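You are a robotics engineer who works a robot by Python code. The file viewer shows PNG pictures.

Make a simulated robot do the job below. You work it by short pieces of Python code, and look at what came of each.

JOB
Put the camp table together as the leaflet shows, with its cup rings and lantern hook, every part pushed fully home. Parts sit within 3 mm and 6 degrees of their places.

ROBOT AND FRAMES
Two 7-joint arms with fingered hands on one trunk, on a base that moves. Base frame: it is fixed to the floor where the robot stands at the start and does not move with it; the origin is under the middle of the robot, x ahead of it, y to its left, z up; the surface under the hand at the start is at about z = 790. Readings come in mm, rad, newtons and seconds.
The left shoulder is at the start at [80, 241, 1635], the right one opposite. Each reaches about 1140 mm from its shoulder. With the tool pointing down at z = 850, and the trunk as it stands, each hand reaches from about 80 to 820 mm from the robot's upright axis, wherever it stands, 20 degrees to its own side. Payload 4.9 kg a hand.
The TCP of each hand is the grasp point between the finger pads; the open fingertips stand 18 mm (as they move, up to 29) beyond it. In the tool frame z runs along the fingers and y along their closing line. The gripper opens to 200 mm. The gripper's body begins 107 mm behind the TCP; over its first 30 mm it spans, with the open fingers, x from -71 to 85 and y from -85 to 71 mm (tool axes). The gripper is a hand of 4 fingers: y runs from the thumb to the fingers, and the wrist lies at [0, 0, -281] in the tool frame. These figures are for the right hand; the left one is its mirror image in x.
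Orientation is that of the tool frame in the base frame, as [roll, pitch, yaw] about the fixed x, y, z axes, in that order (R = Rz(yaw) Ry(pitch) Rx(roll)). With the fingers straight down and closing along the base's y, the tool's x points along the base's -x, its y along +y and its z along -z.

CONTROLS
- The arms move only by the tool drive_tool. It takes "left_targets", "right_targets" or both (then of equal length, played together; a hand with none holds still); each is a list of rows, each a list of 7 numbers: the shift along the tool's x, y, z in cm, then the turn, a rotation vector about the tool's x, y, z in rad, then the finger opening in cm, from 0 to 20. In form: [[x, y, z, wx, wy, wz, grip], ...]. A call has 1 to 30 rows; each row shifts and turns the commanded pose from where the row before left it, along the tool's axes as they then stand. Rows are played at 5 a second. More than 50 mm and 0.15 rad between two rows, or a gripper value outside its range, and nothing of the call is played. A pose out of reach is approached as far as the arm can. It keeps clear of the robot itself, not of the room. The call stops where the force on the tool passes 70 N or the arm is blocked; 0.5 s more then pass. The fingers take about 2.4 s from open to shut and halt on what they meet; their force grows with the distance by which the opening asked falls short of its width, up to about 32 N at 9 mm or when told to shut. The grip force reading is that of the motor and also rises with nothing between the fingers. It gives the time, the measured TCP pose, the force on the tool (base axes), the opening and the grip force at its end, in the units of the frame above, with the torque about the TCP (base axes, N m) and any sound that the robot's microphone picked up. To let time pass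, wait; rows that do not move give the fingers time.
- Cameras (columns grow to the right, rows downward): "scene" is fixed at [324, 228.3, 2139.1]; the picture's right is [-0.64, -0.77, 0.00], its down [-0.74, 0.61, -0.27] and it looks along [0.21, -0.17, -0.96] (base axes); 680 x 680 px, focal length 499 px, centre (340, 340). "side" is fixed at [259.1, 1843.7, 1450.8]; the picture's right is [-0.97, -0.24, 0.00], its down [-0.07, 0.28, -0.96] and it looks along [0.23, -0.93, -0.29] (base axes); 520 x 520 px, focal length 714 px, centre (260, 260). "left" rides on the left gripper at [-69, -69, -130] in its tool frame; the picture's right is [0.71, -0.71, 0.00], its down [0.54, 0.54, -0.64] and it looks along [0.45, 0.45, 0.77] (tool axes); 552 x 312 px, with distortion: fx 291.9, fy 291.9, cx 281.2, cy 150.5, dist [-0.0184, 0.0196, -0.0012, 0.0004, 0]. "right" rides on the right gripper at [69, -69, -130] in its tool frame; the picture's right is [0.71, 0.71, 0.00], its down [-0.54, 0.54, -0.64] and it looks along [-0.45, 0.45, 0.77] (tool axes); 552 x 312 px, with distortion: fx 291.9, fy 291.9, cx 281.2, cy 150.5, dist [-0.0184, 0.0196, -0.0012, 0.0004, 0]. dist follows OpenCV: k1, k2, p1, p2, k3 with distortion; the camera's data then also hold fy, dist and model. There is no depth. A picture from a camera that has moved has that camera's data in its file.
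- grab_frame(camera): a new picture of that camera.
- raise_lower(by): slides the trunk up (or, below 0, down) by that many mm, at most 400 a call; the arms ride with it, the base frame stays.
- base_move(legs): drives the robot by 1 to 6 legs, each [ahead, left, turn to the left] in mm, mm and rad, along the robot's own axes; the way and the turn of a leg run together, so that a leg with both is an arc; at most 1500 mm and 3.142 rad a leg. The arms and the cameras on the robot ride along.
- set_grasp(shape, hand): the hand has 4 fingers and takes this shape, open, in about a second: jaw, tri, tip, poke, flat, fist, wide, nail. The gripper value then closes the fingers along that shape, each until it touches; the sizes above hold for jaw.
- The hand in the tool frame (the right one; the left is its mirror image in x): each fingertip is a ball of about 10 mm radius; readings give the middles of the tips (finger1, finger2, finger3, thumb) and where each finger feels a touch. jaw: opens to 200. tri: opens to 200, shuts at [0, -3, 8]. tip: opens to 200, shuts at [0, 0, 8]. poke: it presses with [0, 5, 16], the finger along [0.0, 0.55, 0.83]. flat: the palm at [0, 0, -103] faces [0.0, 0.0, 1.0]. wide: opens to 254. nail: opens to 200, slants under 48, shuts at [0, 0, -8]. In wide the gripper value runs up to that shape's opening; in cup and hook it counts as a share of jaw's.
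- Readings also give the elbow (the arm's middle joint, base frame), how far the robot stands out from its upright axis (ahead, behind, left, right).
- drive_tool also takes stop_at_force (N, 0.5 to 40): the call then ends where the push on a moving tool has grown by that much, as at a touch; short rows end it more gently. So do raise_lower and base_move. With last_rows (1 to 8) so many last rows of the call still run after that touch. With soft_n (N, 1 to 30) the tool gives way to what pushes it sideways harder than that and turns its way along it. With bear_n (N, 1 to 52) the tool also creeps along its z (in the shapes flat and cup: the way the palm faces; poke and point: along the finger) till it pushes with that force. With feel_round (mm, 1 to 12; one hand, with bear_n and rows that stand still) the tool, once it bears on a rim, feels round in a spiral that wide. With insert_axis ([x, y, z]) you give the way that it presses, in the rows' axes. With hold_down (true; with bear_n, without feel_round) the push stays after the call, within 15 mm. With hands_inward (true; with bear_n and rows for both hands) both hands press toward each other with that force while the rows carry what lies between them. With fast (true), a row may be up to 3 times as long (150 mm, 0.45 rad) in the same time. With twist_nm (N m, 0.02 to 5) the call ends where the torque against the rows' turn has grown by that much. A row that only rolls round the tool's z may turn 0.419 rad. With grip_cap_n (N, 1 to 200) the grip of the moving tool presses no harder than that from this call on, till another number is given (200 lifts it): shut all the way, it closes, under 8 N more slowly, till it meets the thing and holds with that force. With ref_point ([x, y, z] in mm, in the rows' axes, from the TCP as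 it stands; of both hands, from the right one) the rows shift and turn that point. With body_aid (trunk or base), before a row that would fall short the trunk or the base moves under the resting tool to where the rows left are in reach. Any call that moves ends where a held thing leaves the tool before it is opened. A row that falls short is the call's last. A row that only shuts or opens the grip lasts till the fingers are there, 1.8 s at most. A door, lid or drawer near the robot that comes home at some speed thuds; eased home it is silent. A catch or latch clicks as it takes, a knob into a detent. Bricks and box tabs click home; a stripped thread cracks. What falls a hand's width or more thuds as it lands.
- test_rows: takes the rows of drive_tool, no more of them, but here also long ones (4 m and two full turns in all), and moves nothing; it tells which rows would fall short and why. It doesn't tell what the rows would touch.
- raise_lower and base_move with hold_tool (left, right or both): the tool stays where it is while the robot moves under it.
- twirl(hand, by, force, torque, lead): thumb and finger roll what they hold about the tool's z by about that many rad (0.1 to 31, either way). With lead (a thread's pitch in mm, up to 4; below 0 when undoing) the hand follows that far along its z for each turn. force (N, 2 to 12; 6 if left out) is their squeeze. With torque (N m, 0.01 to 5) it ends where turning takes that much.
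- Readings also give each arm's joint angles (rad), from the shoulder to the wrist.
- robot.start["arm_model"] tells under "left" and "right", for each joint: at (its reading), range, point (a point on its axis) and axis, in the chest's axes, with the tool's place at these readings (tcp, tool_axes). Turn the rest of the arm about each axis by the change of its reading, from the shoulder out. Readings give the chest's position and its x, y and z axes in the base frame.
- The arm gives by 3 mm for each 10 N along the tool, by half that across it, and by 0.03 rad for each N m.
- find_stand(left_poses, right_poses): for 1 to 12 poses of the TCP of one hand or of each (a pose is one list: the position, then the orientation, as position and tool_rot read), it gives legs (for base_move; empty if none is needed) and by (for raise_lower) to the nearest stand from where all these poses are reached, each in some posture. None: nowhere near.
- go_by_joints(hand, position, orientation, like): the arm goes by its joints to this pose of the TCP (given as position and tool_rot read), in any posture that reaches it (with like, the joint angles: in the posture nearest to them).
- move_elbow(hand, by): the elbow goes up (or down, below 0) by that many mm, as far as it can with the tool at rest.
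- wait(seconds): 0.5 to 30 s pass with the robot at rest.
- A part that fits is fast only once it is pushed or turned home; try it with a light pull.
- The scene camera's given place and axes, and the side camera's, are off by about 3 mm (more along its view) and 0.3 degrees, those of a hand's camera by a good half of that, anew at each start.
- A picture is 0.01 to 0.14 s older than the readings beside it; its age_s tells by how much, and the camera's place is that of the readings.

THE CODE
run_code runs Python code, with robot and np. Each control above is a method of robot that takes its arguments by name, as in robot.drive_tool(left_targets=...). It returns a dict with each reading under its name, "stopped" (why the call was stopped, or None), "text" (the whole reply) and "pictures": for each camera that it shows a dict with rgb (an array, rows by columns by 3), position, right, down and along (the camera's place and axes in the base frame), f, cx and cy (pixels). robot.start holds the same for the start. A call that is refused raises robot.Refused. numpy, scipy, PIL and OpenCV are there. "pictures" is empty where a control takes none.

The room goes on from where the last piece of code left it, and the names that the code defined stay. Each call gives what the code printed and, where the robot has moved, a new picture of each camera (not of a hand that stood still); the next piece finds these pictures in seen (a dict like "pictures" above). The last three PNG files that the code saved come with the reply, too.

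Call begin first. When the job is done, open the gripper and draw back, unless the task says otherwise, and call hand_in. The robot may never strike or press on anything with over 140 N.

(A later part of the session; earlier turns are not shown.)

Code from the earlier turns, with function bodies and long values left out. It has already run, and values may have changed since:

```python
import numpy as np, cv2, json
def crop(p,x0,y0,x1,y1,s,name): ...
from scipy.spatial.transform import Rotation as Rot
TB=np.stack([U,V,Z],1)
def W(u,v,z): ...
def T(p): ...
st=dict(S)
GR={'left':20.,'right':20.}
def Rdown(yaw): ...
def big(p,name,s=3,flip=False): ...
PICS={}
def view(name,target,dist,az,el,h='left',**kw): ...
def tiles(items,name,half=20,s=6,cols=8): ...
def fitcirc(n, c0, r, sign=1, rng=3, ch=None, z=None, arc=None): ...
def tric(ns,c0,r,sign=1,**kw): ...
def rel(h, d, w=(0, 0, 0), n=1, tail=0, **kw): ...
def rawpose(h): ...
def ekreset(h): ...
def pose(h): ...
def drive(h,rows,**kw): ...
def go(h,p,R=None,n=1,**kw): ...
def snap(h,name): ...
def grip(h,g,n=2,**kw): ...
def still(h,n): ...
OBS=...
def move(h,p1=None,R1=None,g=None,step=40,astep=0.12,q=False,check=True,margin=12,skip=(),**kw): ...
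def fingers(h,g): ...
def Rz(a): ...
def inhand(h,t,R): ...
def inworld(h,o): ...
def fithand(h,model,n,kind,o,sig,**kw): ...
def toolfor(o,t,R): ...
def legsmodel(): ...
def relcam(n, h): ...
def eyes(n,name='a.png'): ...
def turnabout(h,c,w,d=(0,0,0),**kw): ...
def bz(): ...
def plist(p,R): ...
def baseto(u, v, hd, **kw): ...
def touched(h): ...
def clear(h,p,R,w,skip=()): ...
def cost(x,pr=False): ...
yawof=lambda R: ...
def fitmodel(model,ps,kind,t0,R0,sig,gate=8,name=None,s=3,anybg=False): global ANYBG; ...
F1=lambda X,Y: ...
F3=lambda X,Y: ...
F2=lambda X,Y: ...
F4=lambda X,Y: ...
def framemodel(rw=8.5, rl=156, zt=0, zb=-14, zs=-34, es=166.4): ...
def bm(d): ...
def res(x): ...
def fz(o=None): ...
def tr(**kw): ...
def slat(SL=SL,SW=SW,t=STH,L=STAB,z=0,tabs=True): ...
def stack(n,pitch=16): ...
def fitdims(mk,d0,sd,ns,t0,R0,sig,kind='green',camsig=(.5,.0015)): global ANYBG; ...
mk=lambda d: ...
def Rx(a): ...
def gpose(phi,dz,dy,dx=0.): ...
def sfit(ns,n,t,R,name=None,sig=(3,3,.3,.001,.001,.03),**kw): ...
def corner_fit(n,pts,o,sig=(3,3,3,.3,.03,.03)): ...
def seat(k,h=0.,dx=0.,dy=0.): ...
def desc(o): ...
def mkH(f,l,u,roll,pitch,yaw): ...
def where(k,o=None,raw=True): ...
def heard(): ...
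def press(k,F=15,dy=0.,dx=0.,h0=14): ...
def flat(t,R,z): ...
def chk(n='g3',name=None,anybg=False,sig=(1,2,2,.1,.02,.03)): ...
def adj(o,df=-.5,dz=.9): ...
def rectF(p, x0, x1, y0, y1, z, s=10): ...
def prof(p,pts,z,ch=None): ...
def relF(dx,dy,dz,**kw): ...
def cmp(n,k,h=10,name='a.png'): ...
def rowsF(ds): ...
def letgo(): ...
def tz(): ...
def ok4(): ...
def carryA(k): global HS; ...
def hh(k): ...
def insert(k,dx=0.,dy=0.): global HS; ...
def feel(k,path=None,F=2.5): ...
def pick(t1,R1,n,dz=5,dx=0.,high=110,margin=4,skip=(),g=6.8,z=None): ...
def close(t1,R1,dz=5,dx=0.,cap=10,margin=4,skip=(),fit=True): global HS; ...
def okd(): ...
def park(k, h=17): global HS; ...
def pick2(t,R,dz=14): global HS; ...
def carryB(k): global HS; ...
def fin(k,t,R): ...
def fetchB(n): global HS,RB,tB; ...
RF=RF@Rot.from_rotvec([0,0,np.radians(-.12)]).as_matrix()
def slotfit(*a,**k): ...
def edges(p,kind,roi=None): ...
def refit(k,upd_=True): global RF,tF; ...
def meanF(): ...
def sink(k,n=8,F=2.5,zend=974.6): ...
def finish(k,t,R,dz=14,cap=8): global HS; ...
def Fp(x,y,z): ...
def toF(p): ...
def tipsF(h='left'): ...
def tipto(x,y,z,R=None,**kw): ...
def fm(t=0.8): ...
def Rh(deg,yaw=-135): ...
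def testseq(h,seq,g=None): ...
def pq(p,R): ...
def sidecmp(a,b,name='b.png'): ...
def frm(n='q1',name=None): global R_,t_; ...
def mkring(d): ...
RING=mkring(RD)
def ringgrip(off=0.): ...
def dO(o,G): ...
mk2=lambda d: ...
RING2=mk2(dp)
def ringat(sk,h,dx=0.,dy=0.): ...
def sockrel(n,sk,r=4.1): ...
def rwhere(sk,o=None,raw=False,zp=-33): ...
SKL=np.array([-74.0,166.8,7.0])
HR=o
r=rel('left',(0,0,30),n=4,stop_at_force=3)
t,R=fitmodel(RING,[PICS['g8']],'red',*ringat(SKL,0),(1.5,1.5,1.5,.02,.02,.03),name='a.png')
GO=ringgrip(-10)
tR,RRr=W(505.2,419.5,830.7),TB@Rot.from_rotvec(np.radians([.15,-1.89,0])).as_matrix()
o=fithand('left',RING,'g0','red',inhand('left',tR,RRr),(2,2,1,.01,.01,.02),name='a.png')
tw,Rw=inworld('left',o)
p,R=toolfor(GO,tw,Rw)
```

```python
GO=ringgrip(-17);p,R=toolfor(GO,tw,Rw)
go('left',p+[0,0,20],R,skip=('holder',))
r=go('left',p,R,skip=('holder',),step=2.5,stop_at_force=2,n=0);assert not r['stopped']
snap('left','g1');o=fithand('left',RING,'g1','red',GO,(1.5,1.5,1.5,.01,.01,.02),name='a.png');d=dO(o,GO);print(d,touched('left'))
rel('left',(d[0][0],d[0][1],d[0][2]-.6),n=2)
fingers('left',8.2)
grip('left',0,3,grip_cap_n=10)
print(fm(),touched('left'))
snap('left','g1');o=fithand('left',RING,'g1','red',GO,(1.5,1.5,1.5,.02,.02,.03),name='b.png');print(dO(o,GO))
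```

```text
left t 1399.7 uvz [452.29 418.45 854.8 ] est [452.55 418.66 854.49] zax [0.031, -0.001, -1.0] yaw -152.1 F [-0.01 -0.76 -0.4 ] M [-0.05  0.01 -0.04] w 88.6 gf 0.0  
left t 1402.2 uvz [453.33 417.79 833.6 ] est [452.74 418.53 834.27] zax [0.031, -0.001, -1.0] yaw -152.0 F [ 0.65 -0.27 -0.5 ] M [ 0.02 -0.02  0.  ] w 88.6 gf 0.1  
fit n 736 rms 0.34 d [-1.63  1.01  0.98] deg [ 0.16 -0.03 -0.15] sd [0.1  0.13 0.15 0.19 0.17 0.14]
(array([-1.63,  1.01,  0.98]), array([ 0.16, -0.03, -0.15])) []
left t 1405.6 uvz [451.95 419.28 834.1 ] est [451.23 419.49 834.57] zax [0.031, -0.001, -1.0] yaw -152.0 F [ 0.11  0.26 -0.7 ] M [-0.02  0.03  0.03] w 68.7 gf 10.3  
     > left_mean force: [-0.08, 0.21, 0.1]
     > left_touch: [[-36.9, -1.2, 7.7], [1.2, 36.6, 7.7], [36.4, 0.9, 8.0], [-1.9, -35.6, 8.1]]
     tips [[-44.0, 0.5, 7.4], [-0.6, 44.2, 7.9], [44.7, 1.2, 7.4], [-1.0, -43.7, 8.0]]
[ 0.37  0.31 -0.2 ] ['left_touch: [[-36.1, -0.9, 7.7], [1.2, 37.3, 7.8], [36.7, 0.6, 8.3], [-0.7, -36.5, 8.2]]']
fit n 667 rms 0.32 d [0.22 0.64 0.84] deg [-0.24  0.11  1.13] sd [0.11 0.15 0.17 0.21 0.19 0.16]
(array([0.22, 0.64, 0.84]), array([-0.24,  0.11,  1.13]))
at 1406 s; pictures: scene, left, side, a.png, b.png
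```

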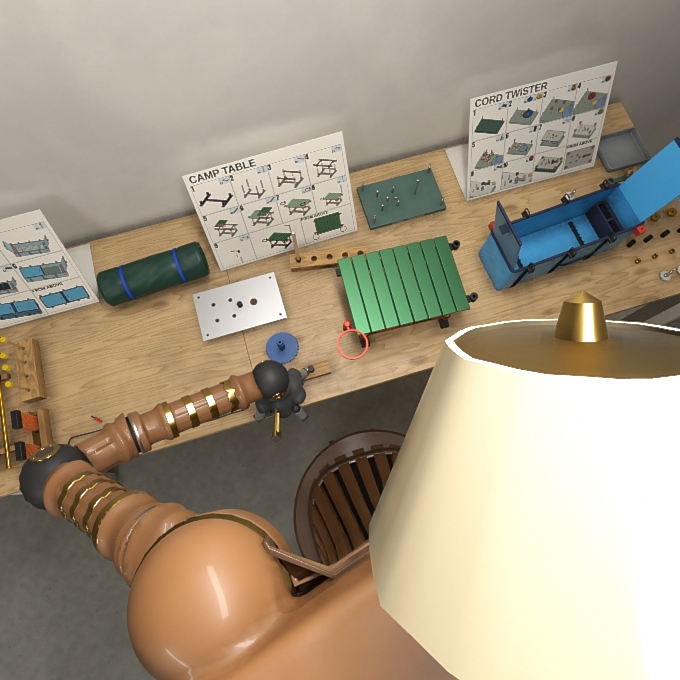

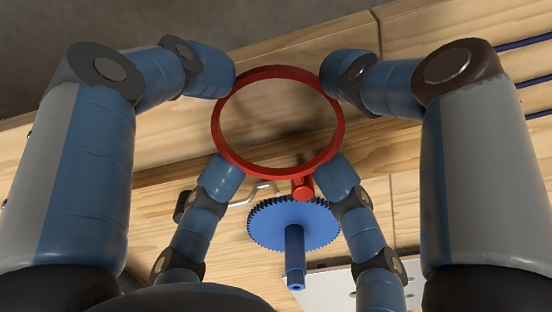

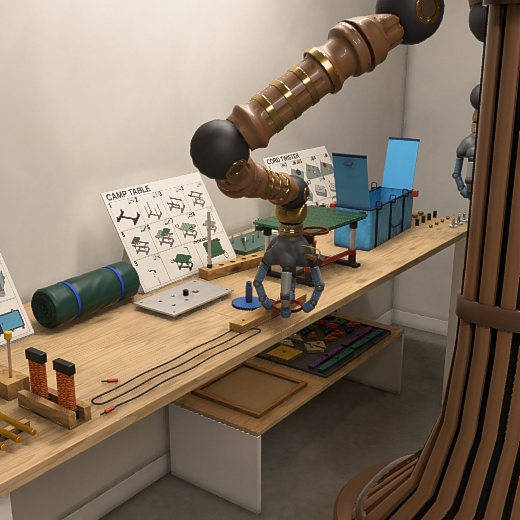

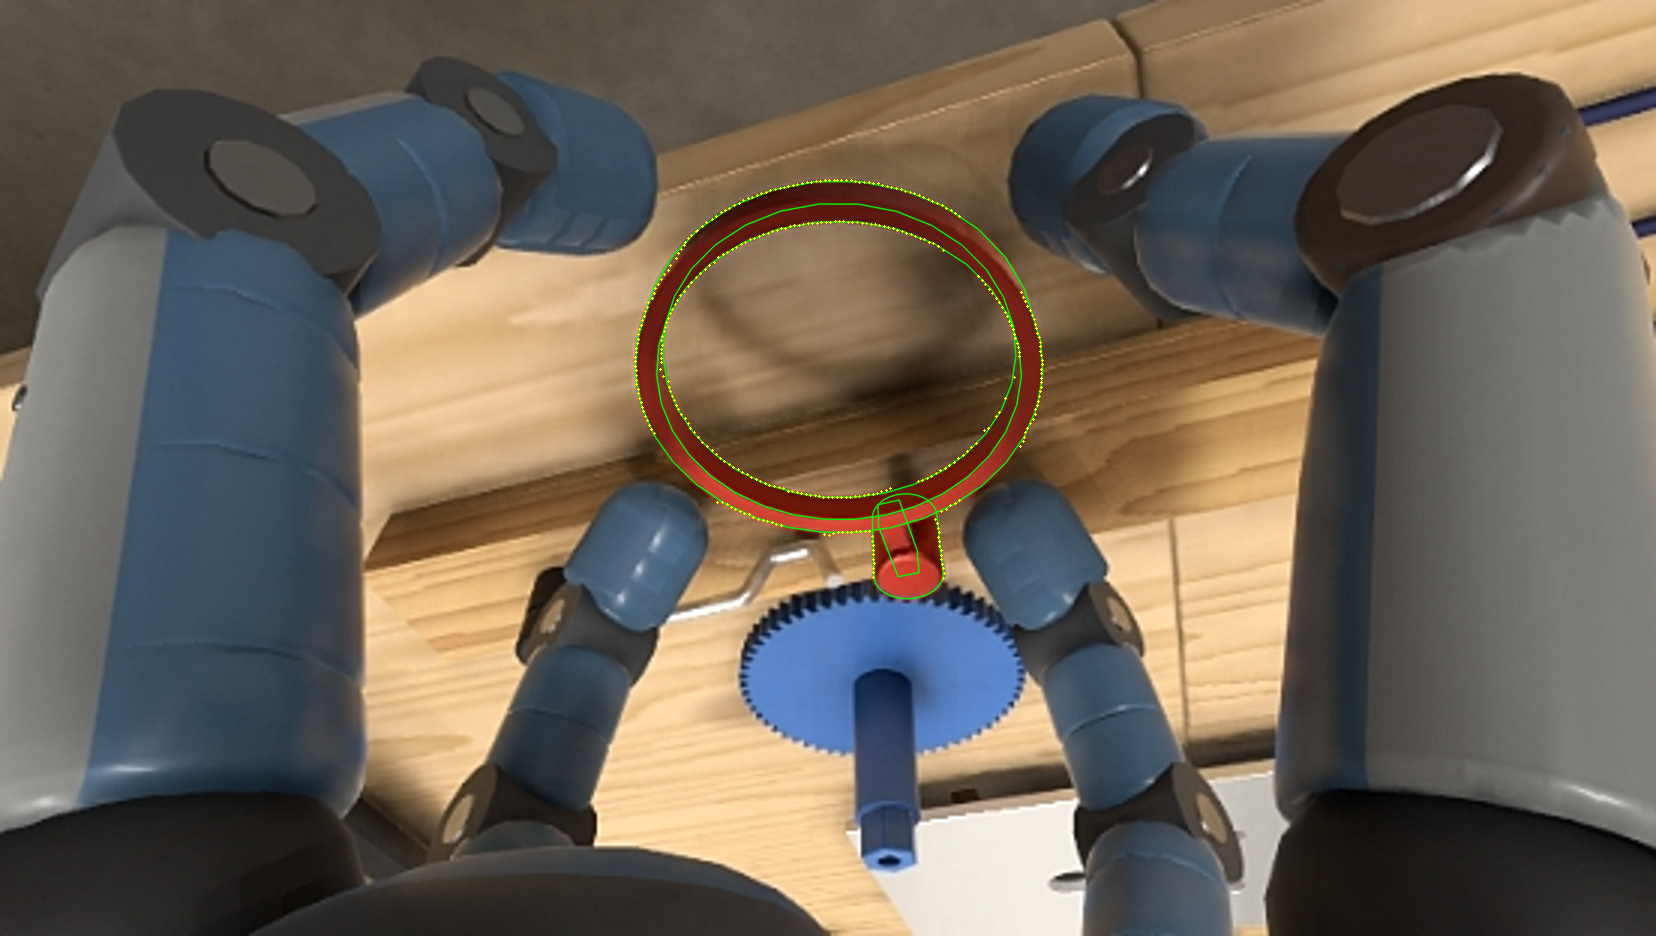

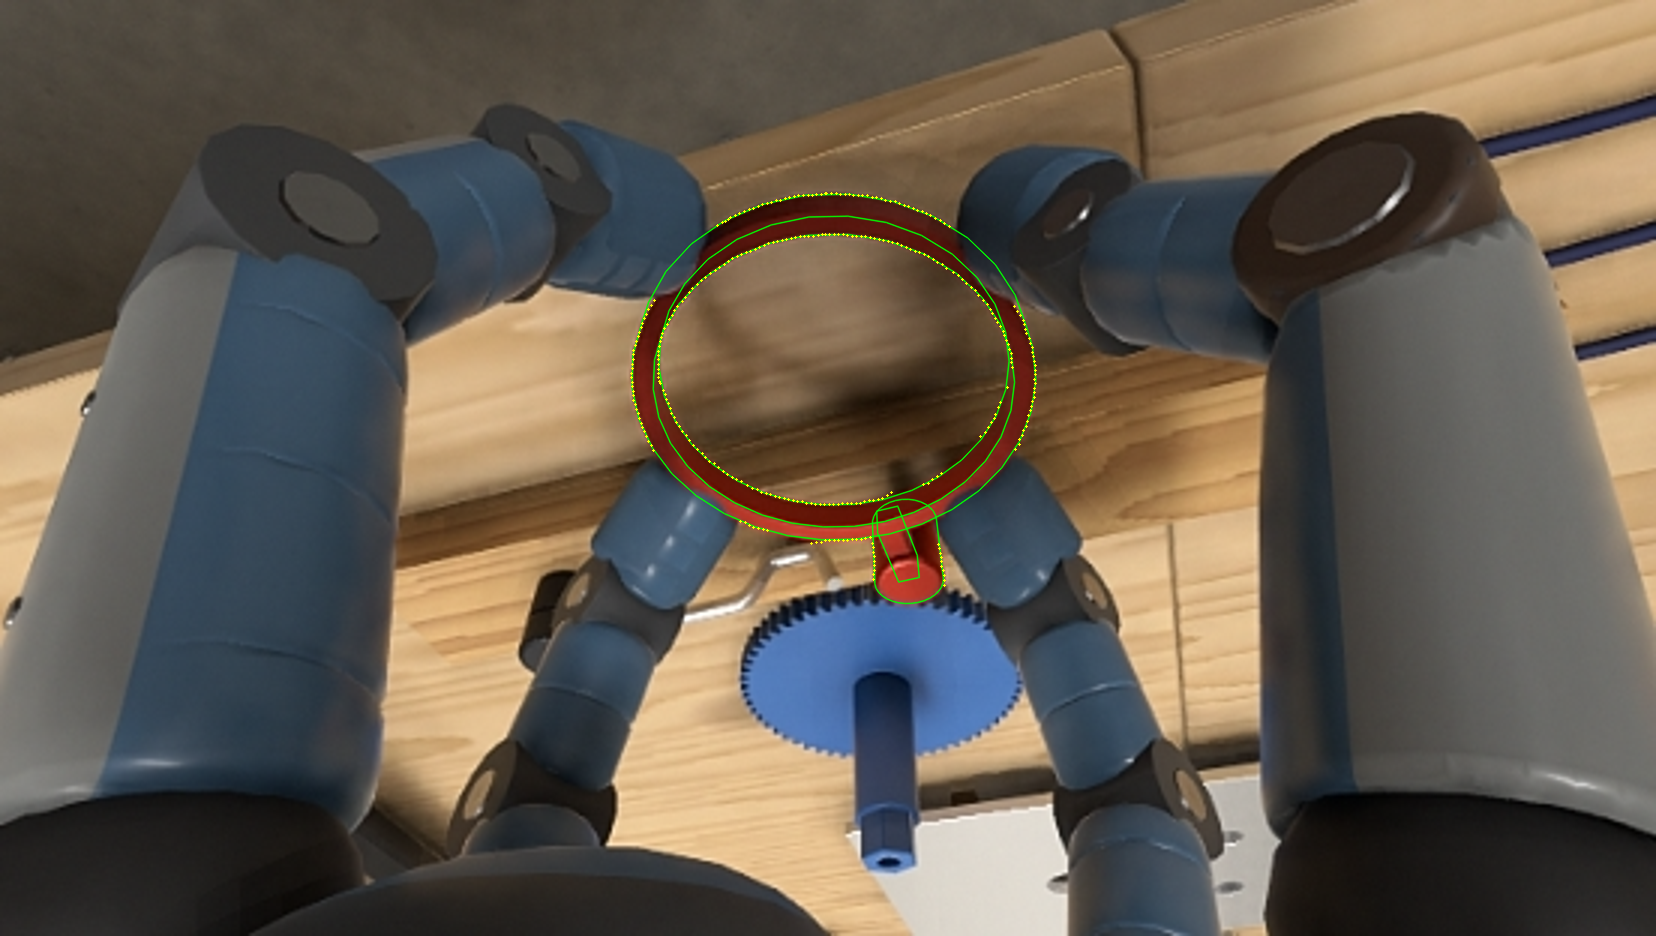

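```python
for i in range(2):
    r=rel('left',(0,0,10),n=7,stop_at_force=3);print(i,T(rawpose('left')[0]),T(st['left_ft_force']),r['stopped'],heard());assert not r['stopped']
rel('left',(0,0,40),n=3);rel('left',(0,0,190),n=6)
baseto(60,-20,0)
snap('left','g2');HR=fithand('left',RING2,'g2','red',o,(1.5,1.5,1.5,.02,.02,.03));print(dO(HR,GO))
SKR=np.array([-74.5,-165.7,7.0])
p,R=toolfor(HR,*ringat(SKR,45));print(T(p))
move('left',p+[0,0,50],R,q=True);go('left',p,R)
snap('left','g3');big(PICS['g3'],'b.png',3,flip=True);print(sockrel('g3',SKR))
```

```text
0 [451.47 418.86 844.1 ] [ 0.38 -0.38 -0.2 ] None []
1 [450.5  417.81 853.6 ] [ 0.06 -1.17 -0.2 ] None []
base uv [ 57.97 -30.28] -0.34377467707849424 None
fit n 159 rms 0.24 d [ 0.26  0.01 -0.36] deg [-0.71  0.11  0.29] sd [0.32 0.88 1.22 0.93 0.74 0.93]
(array([0.48, 0.66, 0.48]), array([-0.96,  0.21,  1.42]))
[ 485.34 -114.09 1021.92]
left t 1419.0 uvz [ 486.8  -116.22 1022.  ] est [ 485.78 -114.69 1022.01] zax [0.005, 0.015, -1.0] yaw -156.2 F [ 0.45 -0.03 -0.3 ] M [-0.03 -0.   -0.05] w 70.0 gf 9.9  
     > left_touch: [[-37.1, -1.3, 7.9], [0.7, 36.8, 8.9], [37.1, 2.2, 7.8], [-0.3, -36.2, 8.1]]
(array([ -76.09, -165.25,    7.  ]), np.float64(4.07))
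at 1419 s; pictures: scene, right, left, side, b.png
```

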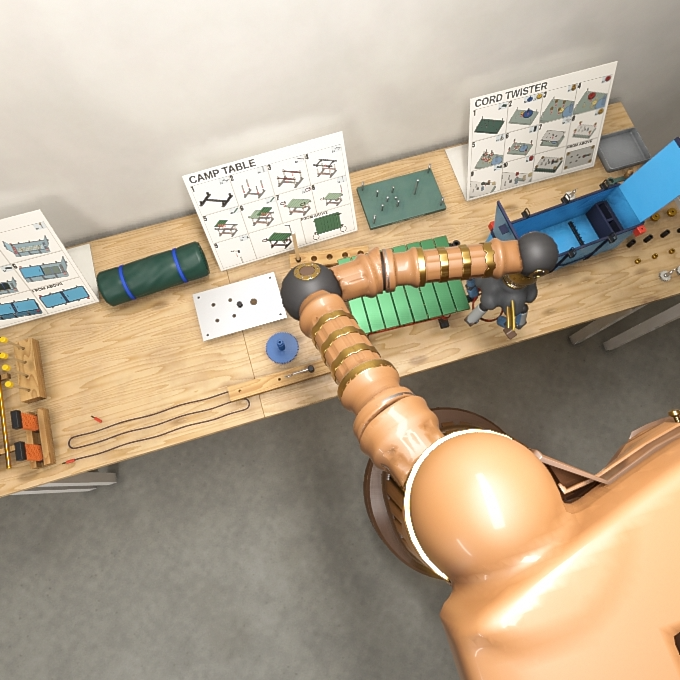

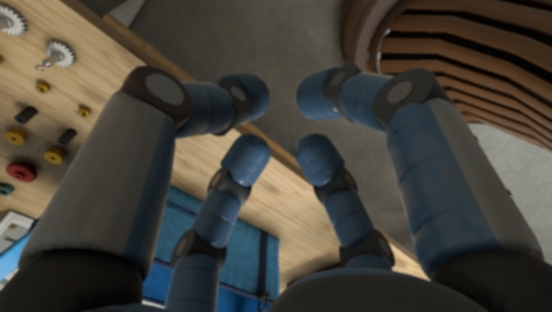

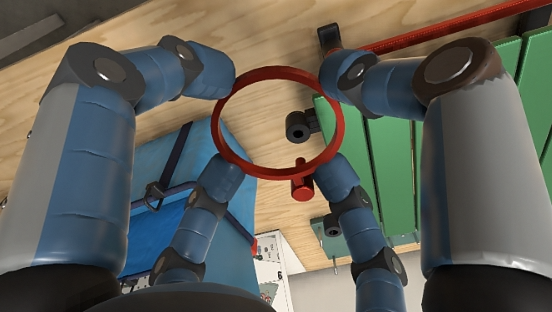

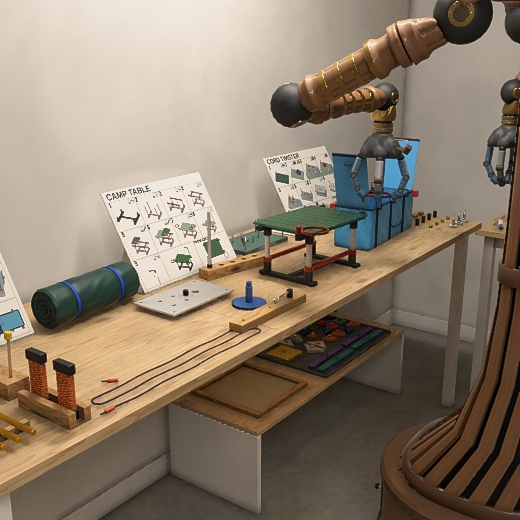

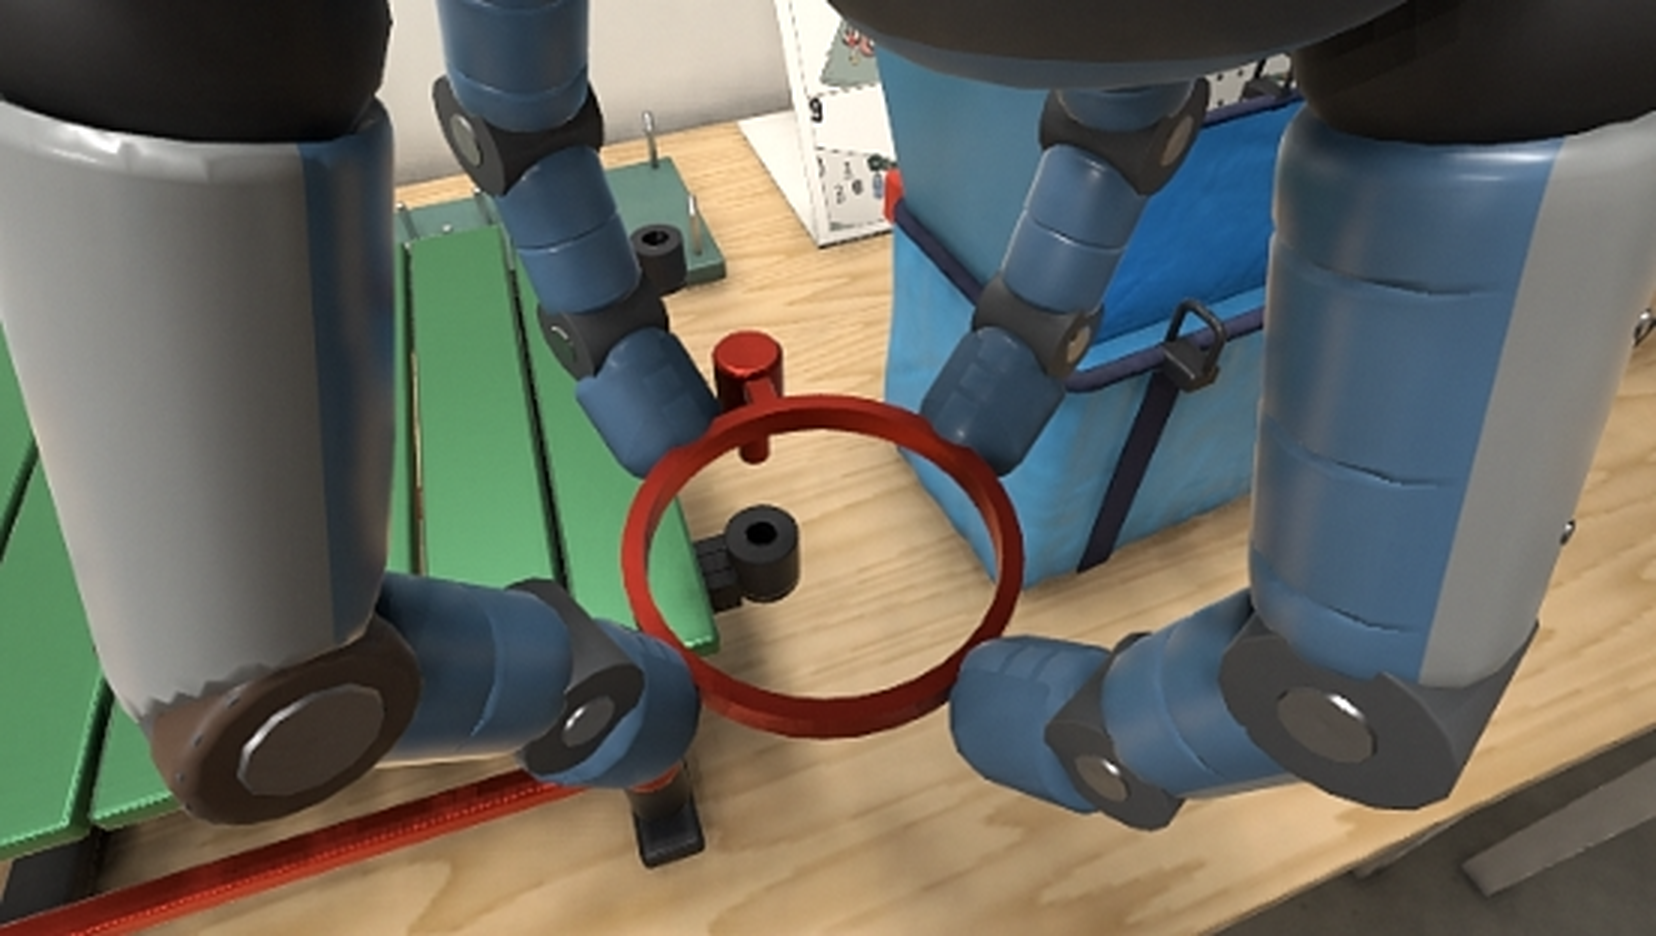

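```python
HR=fithand('left',RING2,'g3','red',o,(1.5,1.5,1.5,.02,.02,.03));print(dO(HR,GO))
SKR=np.array([-76.,-165.3,7.0])
p,R=toolfor(HR,*ringat(SKR,29));go('left',p,R,skip=('table',))
snap('left','g4');print(sockrel('g4',SKR));HR=fithand('left',RING2,'g4','red',HR,(1.5,1.5,1.5,.02,.02,.03));print(dO(HR,GO),rwhere(SKR))
tiles([('_r',T(Fp(*SKR)))],'a.png',half=16,s=16,cols=1)
```

```text
fit n 494 rms 0.20 d [ 0.37 -0.19  0.04] deg [0.24 0.1  0.04] sd [0.21 0.13 0.22 0.26 0.24 0.17]
(array([0.59, 0.46, 0.88]), array([-0.  ,  0.21,  1.17]))
left t 1420.1 uvz [ 485.02 -112.74 1005.5 ] est [ 483.98 -113.4  1005.48] zax [0.003, 0.001, -1.0] yaw -155.9 F [-0.52  0.21  0.1 ] M [ 0.02 -0.02  0.03] w 70.0 gf 10.2  
     > left_touch: [[-37.2, -1.1, 7.6], [0.9, 36.7, 8.4], [37.6, 0.8, 8.5], [-1.4, -35.5, 7.5]]
(array([ -76.3 , -164.97,    7.  ]), np.float64(3.97))
fit n 525 rms 0.25 d [-0.02  0.08  0.01] deg [0.01 0.02 0.  ] sd [0.2  0.13 0.22 0.25 0.24 0.17]
(array([0.57, 0.54, 0.89]), array([0.01, 0.23, 1.17])) (array([ 0.2,  0.3, 14.5]), array([ 0.1,  0.1, -0. ]))
at 1420 s; pictures: scene, left, side, a.png
```

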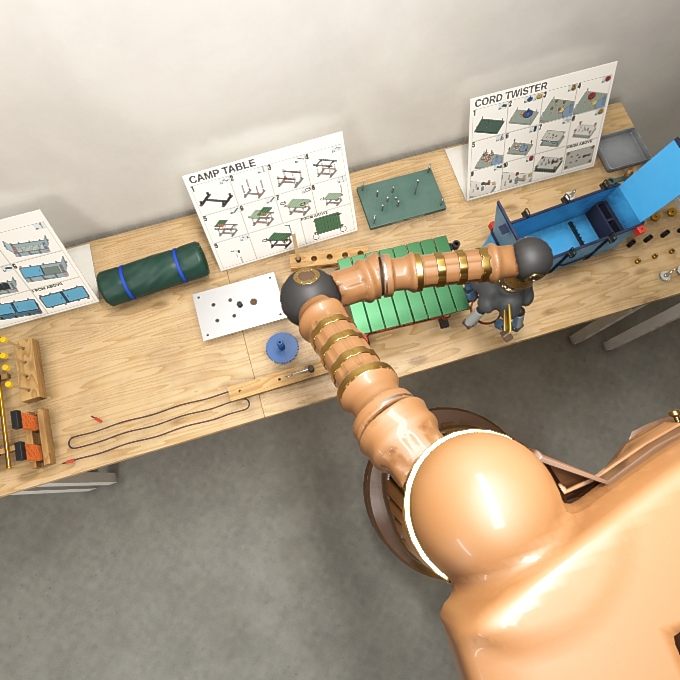

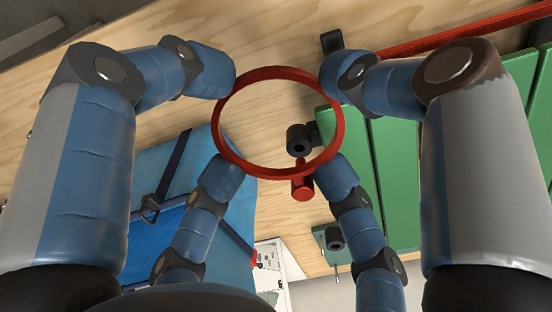

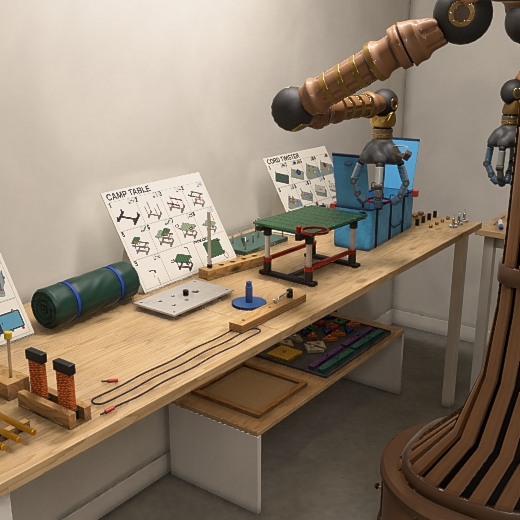

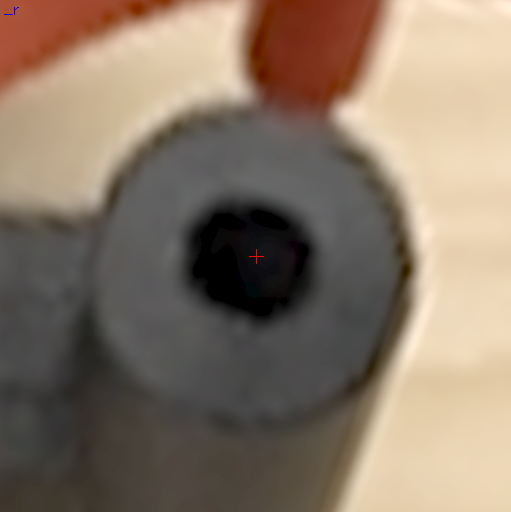

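```python
SKR=np.array([-76.3,-165.0,7.0])
w=rwhere(SKR)[0];relF(-w[0],-w[1],-w[2]+2.5,n=6);print(rwhere(SKR))
for i in range(17):
    relF(0,0,-1.2,n=2);h_=heard();f=fm(.5);print(rwhere(SKR)[0],rwhere(SKR,raw=True)[0],np.round(f,2),np.round(RF.T@st['left_torque'],2),h_,heard())
    if f[2]>2.0 or h_ or heard() or np.hypot(*f[:2])>3: break
snap('left','g7');o=fithand('left',RING,'g7','red',HR,(1.5,1.5,1.5,.02,.02,.03));print(dO(o,HR),rwhere(SKR,o));crop(PICS['g7'],250,125,350,215,10,'a.png')
```

```text
(array([-0.1, -0.2,  2.6]), array([ 0.1,  0.1, -0. ]))
[-0.1 -0.2  1.4] [-0.3 -1.2  3.2] [-0.07  0.12 -0.35] [-0.    0.01 -0.03] [] []
[-0.  -0.3  0.5] [ 0.3 -1.1  2.3] [-0.22  0.28  0.1 ] [ 0.01  0.   -0.02] [] []
[-0.1 -0.3 -0.3] [-0.6 -0.2  2. ] [-0.34 -0.16 -0.47] [-0.01  0.    0.02] [] []
[-0.1 -0.4 -1.4] [ 0.3 -1.6 -0.4] [-1.48  0.28  1.71] [-0.03 -0.07  0.02] [] []
[ 0.  -0.5 -2.7] [ 0.9 -0.8 -3. ] [0.42 0.48 0.14] [0.04 0.02 0.04] [] []
[ 0.2 -0.5 -3.9] [ 1.1 -0.8 -3.8] [-0.59  0.15 -0.01] [0.03 0.01 0.03] [] []
[ 0.2 -0.6 -5.1] [ 0.2 -1.6 -5. ] [-0.66  1.65  0.73] [ 0.03 -0.02  0.1 ] [] []
[ 0.1 -0.6 -6.2] [-0.4 -0.3 -6. ] [0.19 0.1  0.08] [-0.01 -0.04  0.01] [] []
[ 0.1 -0.6 -7.3] [-0.2 -0.9 -6.5] [ 0.13  0.84 -0.06] [ 0.04 -0.05  0.05] [] []
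[ 0.2 -0.7 -8.6] [ 1.2 -1.  -9.3] [ 0.81  1.68 -0.72] [ 0.04 -0.01  0.13] [] []
[ 0.2 -0.8 -9.8] [-0.1 -2.3 -8.9] [-0.04  2.29  0.67] [ 0.08 -0.05  0.14] [] []
[  0.2  -0.8 -11. ] [  0.3  -2.2 -11.3] [-0.77  1.99  1.1 ] [ 0.03 -0.02  0.09] [] []
[  0.2  -0.9 -12.2] [  0.6  -1.3 -12.2] [-0.76  1.02  0.16] [0.   0.02 0.06] [] []
[  0.3  -0.9 -13.4] [  0.5  -1.  -13.6] [-0.18  1.57 -0.18] [ 0.04 -0.    0.11] [] []
[  0.2  -1.  -14.6] [ -0.2  -2.1 -13.7] [-0.11  2.26  0.51] [ 0.08 -0.03  0.16] [] []
[  0.2  -1.  -15.7] [ -0.1  -2.  -14. ] [-0.81  2.09  1.25] [ 0.08 -0.02  0.15] [] []
[  0.2  -1.  -16.8] [  0.4  -1.1 -16. ] [-0.84  1.12  4.61] [ 0.04 -0.01  0.09] ['heard: snap'] []
fit n 550 rms 0.22 d [-0.3  0.3  1.2] deg [ 0.51 -0.68  0.12] sd [0.21 0.14 0.27 0.29 0.24 0.18]
(array([-0.3,  0.3,  1.2]), array([ 0.51, -0.68,  0.12])) (array([  0.3,  -0.4, -15.6]), array([ 0.5, -0.5,  0.1]))
at 1441 s; pictures: scene, left, side, a.png
```

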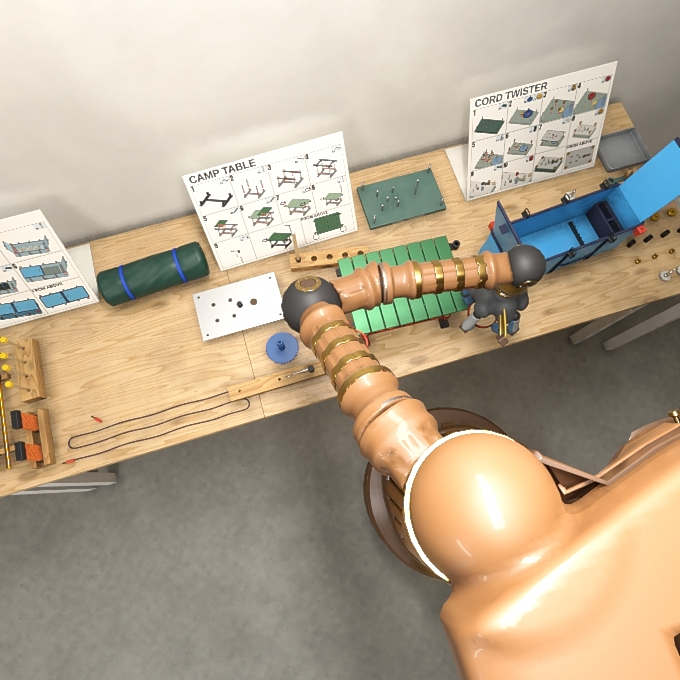

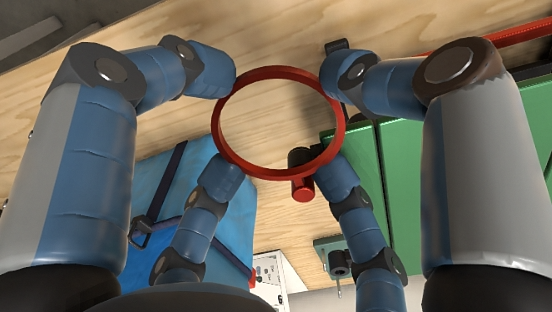

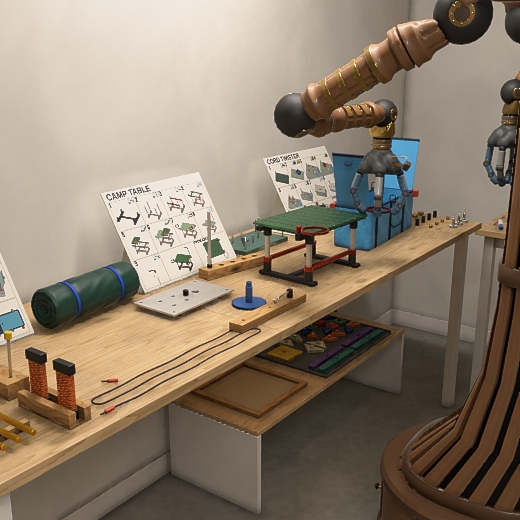

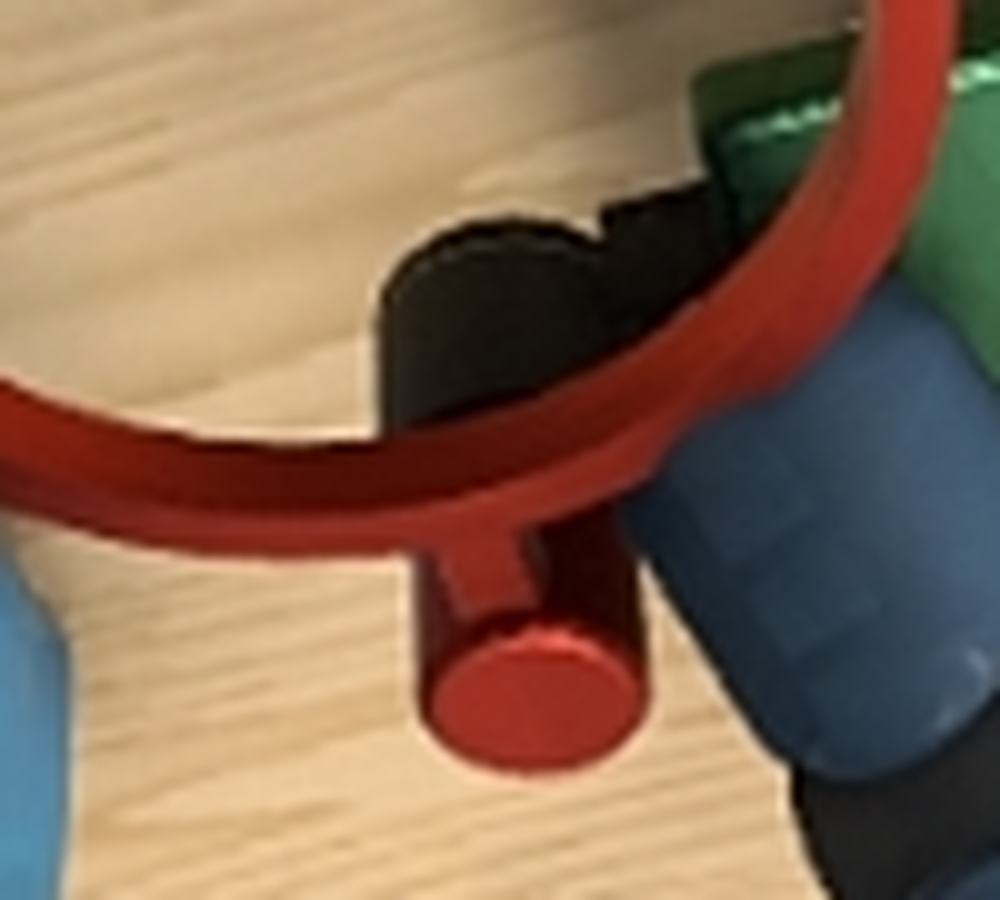

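```python
relF(0,.3,.7,n=2);print(heard())
GR['left']=9.0;drive('left',still('left',4));print(heard(),touched('left'),st['left_gripper_width']);ekreset('left')
r=rel('left',(0,0,30),n=4,stop_at_force=3);print(r['stopped'],heard())
snap('left','g8');t,R=fitmodel(RING,[PICS['g8']],'red',*ringat(SKR,0),(1.5,1.5,1.5,.02,.02,.03),name='a.png');print(toF(t),np.degrees(Rot.from_matrix(RF.T@R).as_rotvec()))
rel('left',(0,0,50),n=2)
OBS['ringR']=((445,548),(-158,-73),975)
fingers('left',12)
for i,(az,el) in enumerate(((-10,60),(-45,50))):
    try:
        view('p%d'%i,T(Fp(75,-166,7)),280,az,el);print(T(pose('left')[0]),clear('left',*pose('left'),120))
    except Exception as e: print(e)
```

```text
[]
[] [] 89.8
None []
fit n 584 rms 0.47 d [-0.11  0.09  1.  ] deg [ 0.47  1.18 -0.27] sd [0.27 0.15 0.41 0.35 0.34 0.23]
[ -76.41 -164.91   26.6 ] [ 0.47  1.18 -0.27]
clearance (-14.4, 'lidL')
clearance (2.4, 'lidL')
at 1447 s; pictures: scene, left, side, a.png
```

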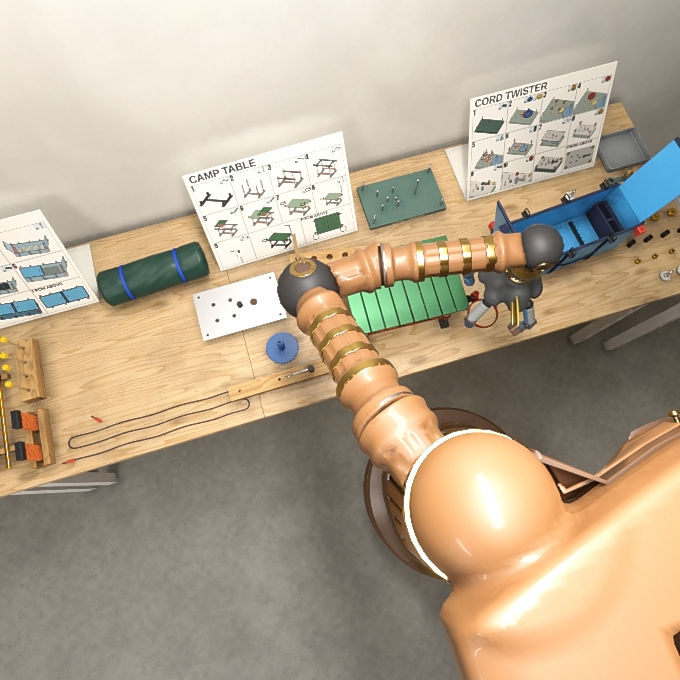

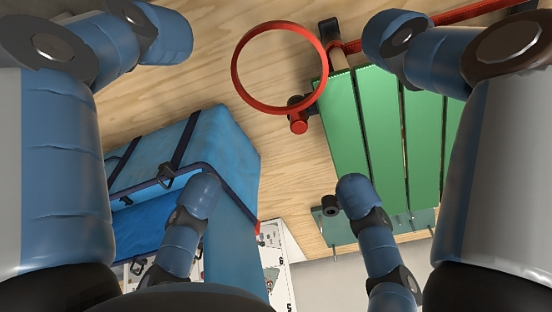

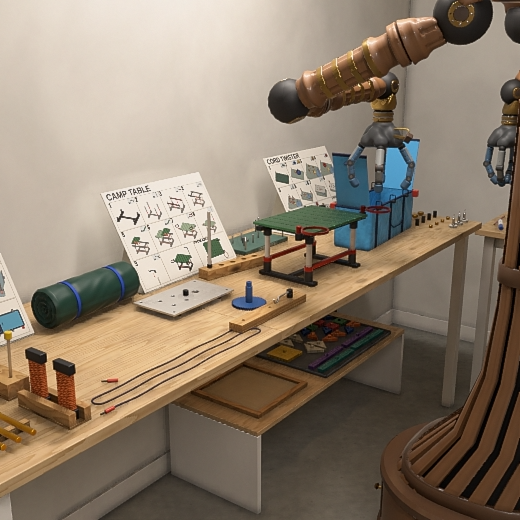

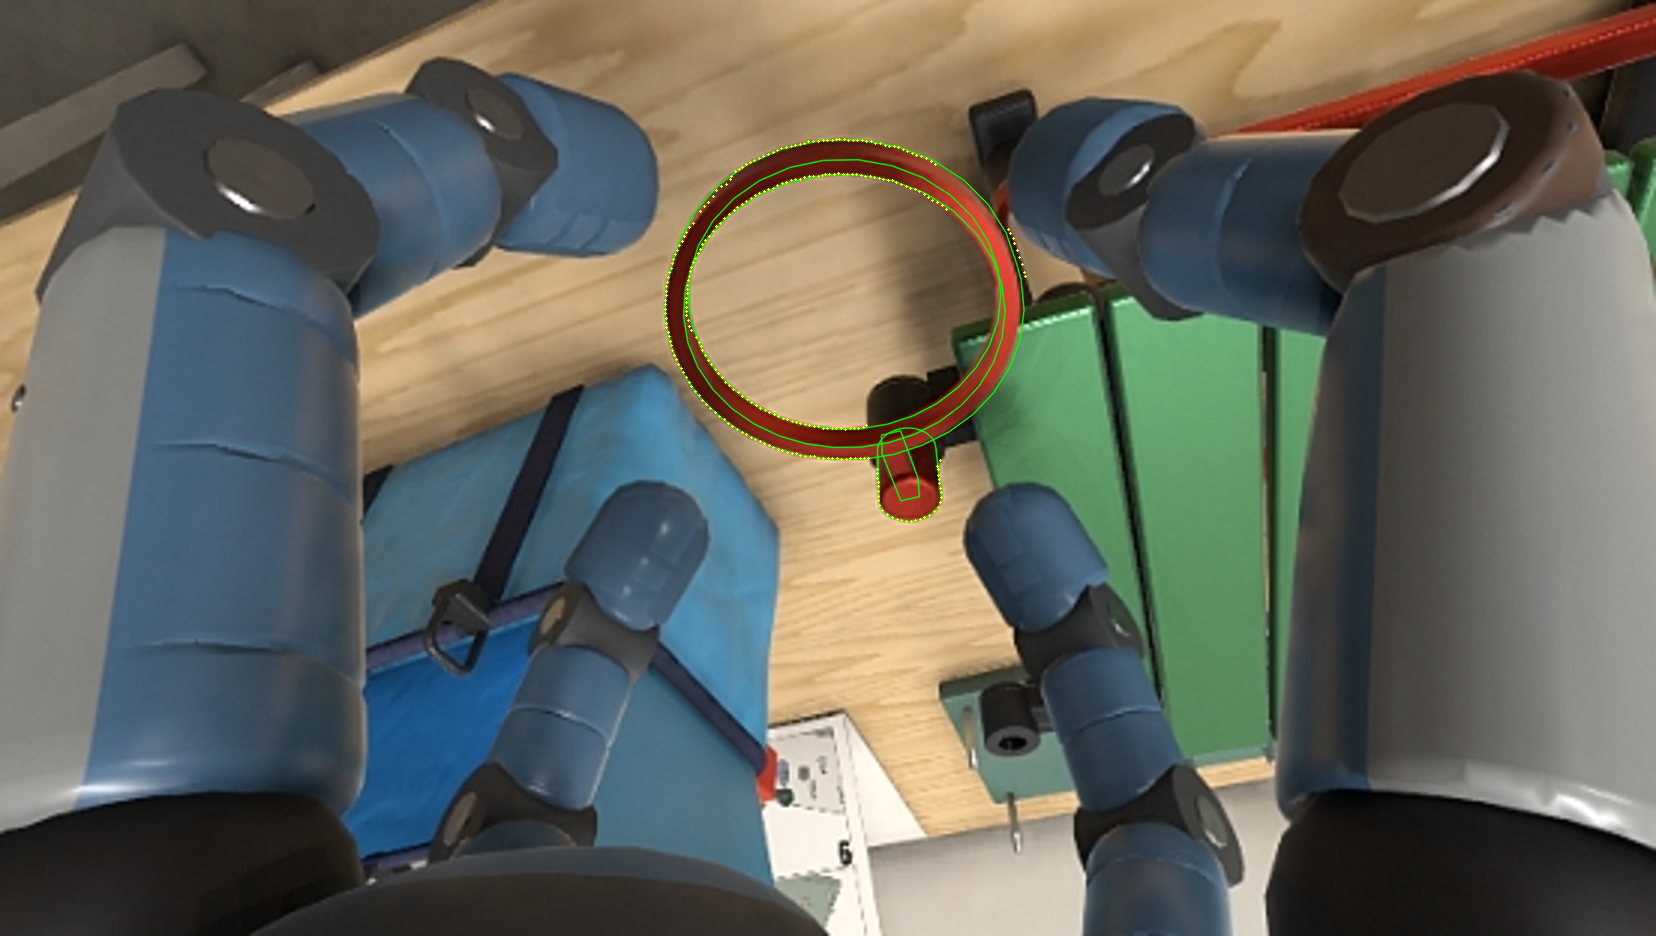

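```python
move('left',W(520,-30,1080),q=True)
fingers('left',9)
c0=T(Fp(75,-166,7));ns=[]
for i,(az,el,d) in enumerate(((-45,35,290),(-90,40,270),(-90,55,275))):
    try:
        view('p%d'%i,c0+[0,15,0],d,az,el);print(T(pose('left')[0]),clear('left',*pose('left'),90));ns.append('p%d'%i)
    except Exception as e: print(e)
tiles([(n,c0) for n in ns],'a.png',half=16,s=14,cols=3)
for n in ns:
    c_,rr,q=fitcirc(n,c0,4.7,1);print(n,np.round(toF(W(*c_)),2),rr,q)
X=tric(ns,c0,4.7,1);print(X,toF(W(*X[0])))
```

```text
[ 610.49  -32.09 1021.49] (36.6, 'table')
[ 687.3   -21.74 1016.66] (35.0, 'table')
[ 688.03  -37.82 1042.77] (64.4, 'table')
p0 [  73.55 -166.62    7.  ] 4.8284530386019515 1.991575002670288
p1 [  72.85 -166.88    7.  ] 4.954967342173434 1.878408670425415
p2 [  73.39 -166.46    7.  ] 5.044691071692026 1.804781198501587
(array([ 686.04, -124.87,  955.28]), array([0.04, 0.28, 0.29]), array([4.83, 4.95, 5.04])) [  73.09 -166.14    7.48]
at 1455 s; pictures: scene, left, side, a.png
```

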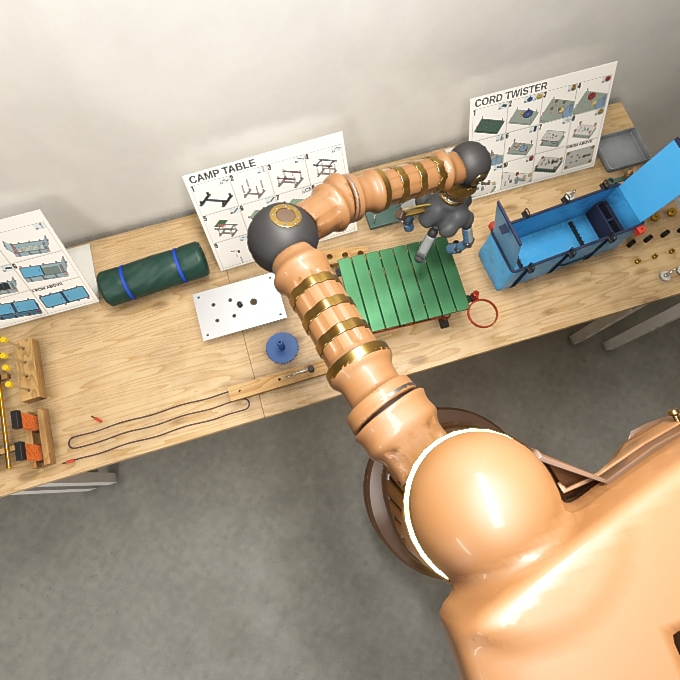

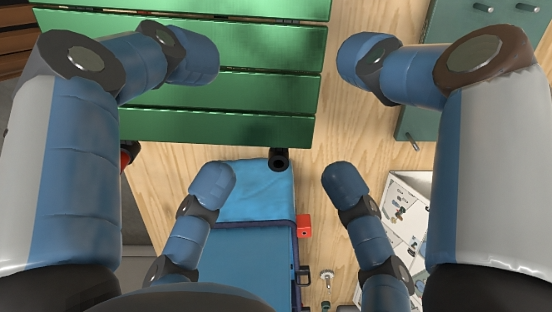

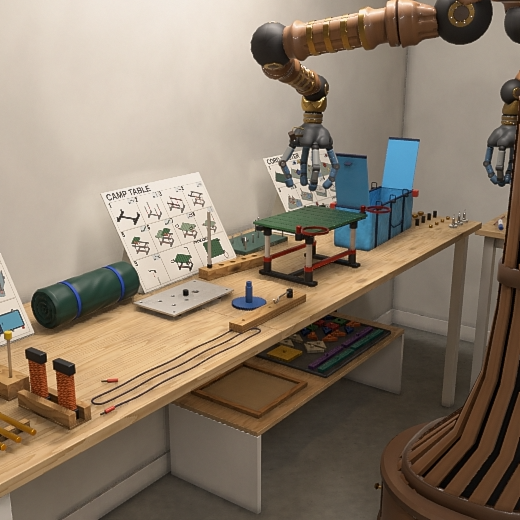

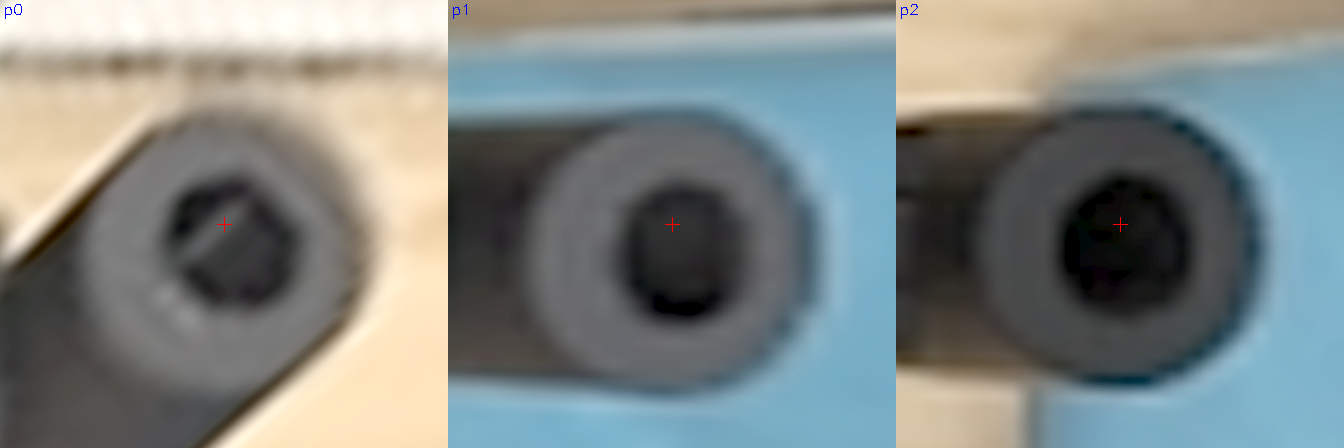

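```python
SKP=np.array([73.2,-166.3,7.3])
move('left',W(600,0,1130),Rdown(np.radians(-135)),q=True)
baseto(115,170,0)
move('left',W(690,276,1100),q=True)
fingers('left',14)
ns=[]
for i,(tg,d,az,el) in enumerate((((823,276,900),330,0,40),((823,276,960),290,-60,45),((823,276,900),330,-50,35))):
    try:
        view('o%d'%i,tg,d,az,el);print(T(pose('left')[0]),clear('left',*pose('left'),140));ns.append('o%d'%i);big(PICS['o%d'%i],'o%d.png'%i,3,flip=True)
    except Exception as e: print(e)
```

```text
base uv [114.72 177.48] -0.458366236104659 None
[ 688.97  276.49 1001.27] (16.5, 'table')
[ 775.27  359.31 1043.45] (62.8, 'pole')
[731.92 384.53 989.4 ] (73.9, 'table')
at 1468 s; pictures: scene, right, left, side, o0.png, o1.png, o2.png
```

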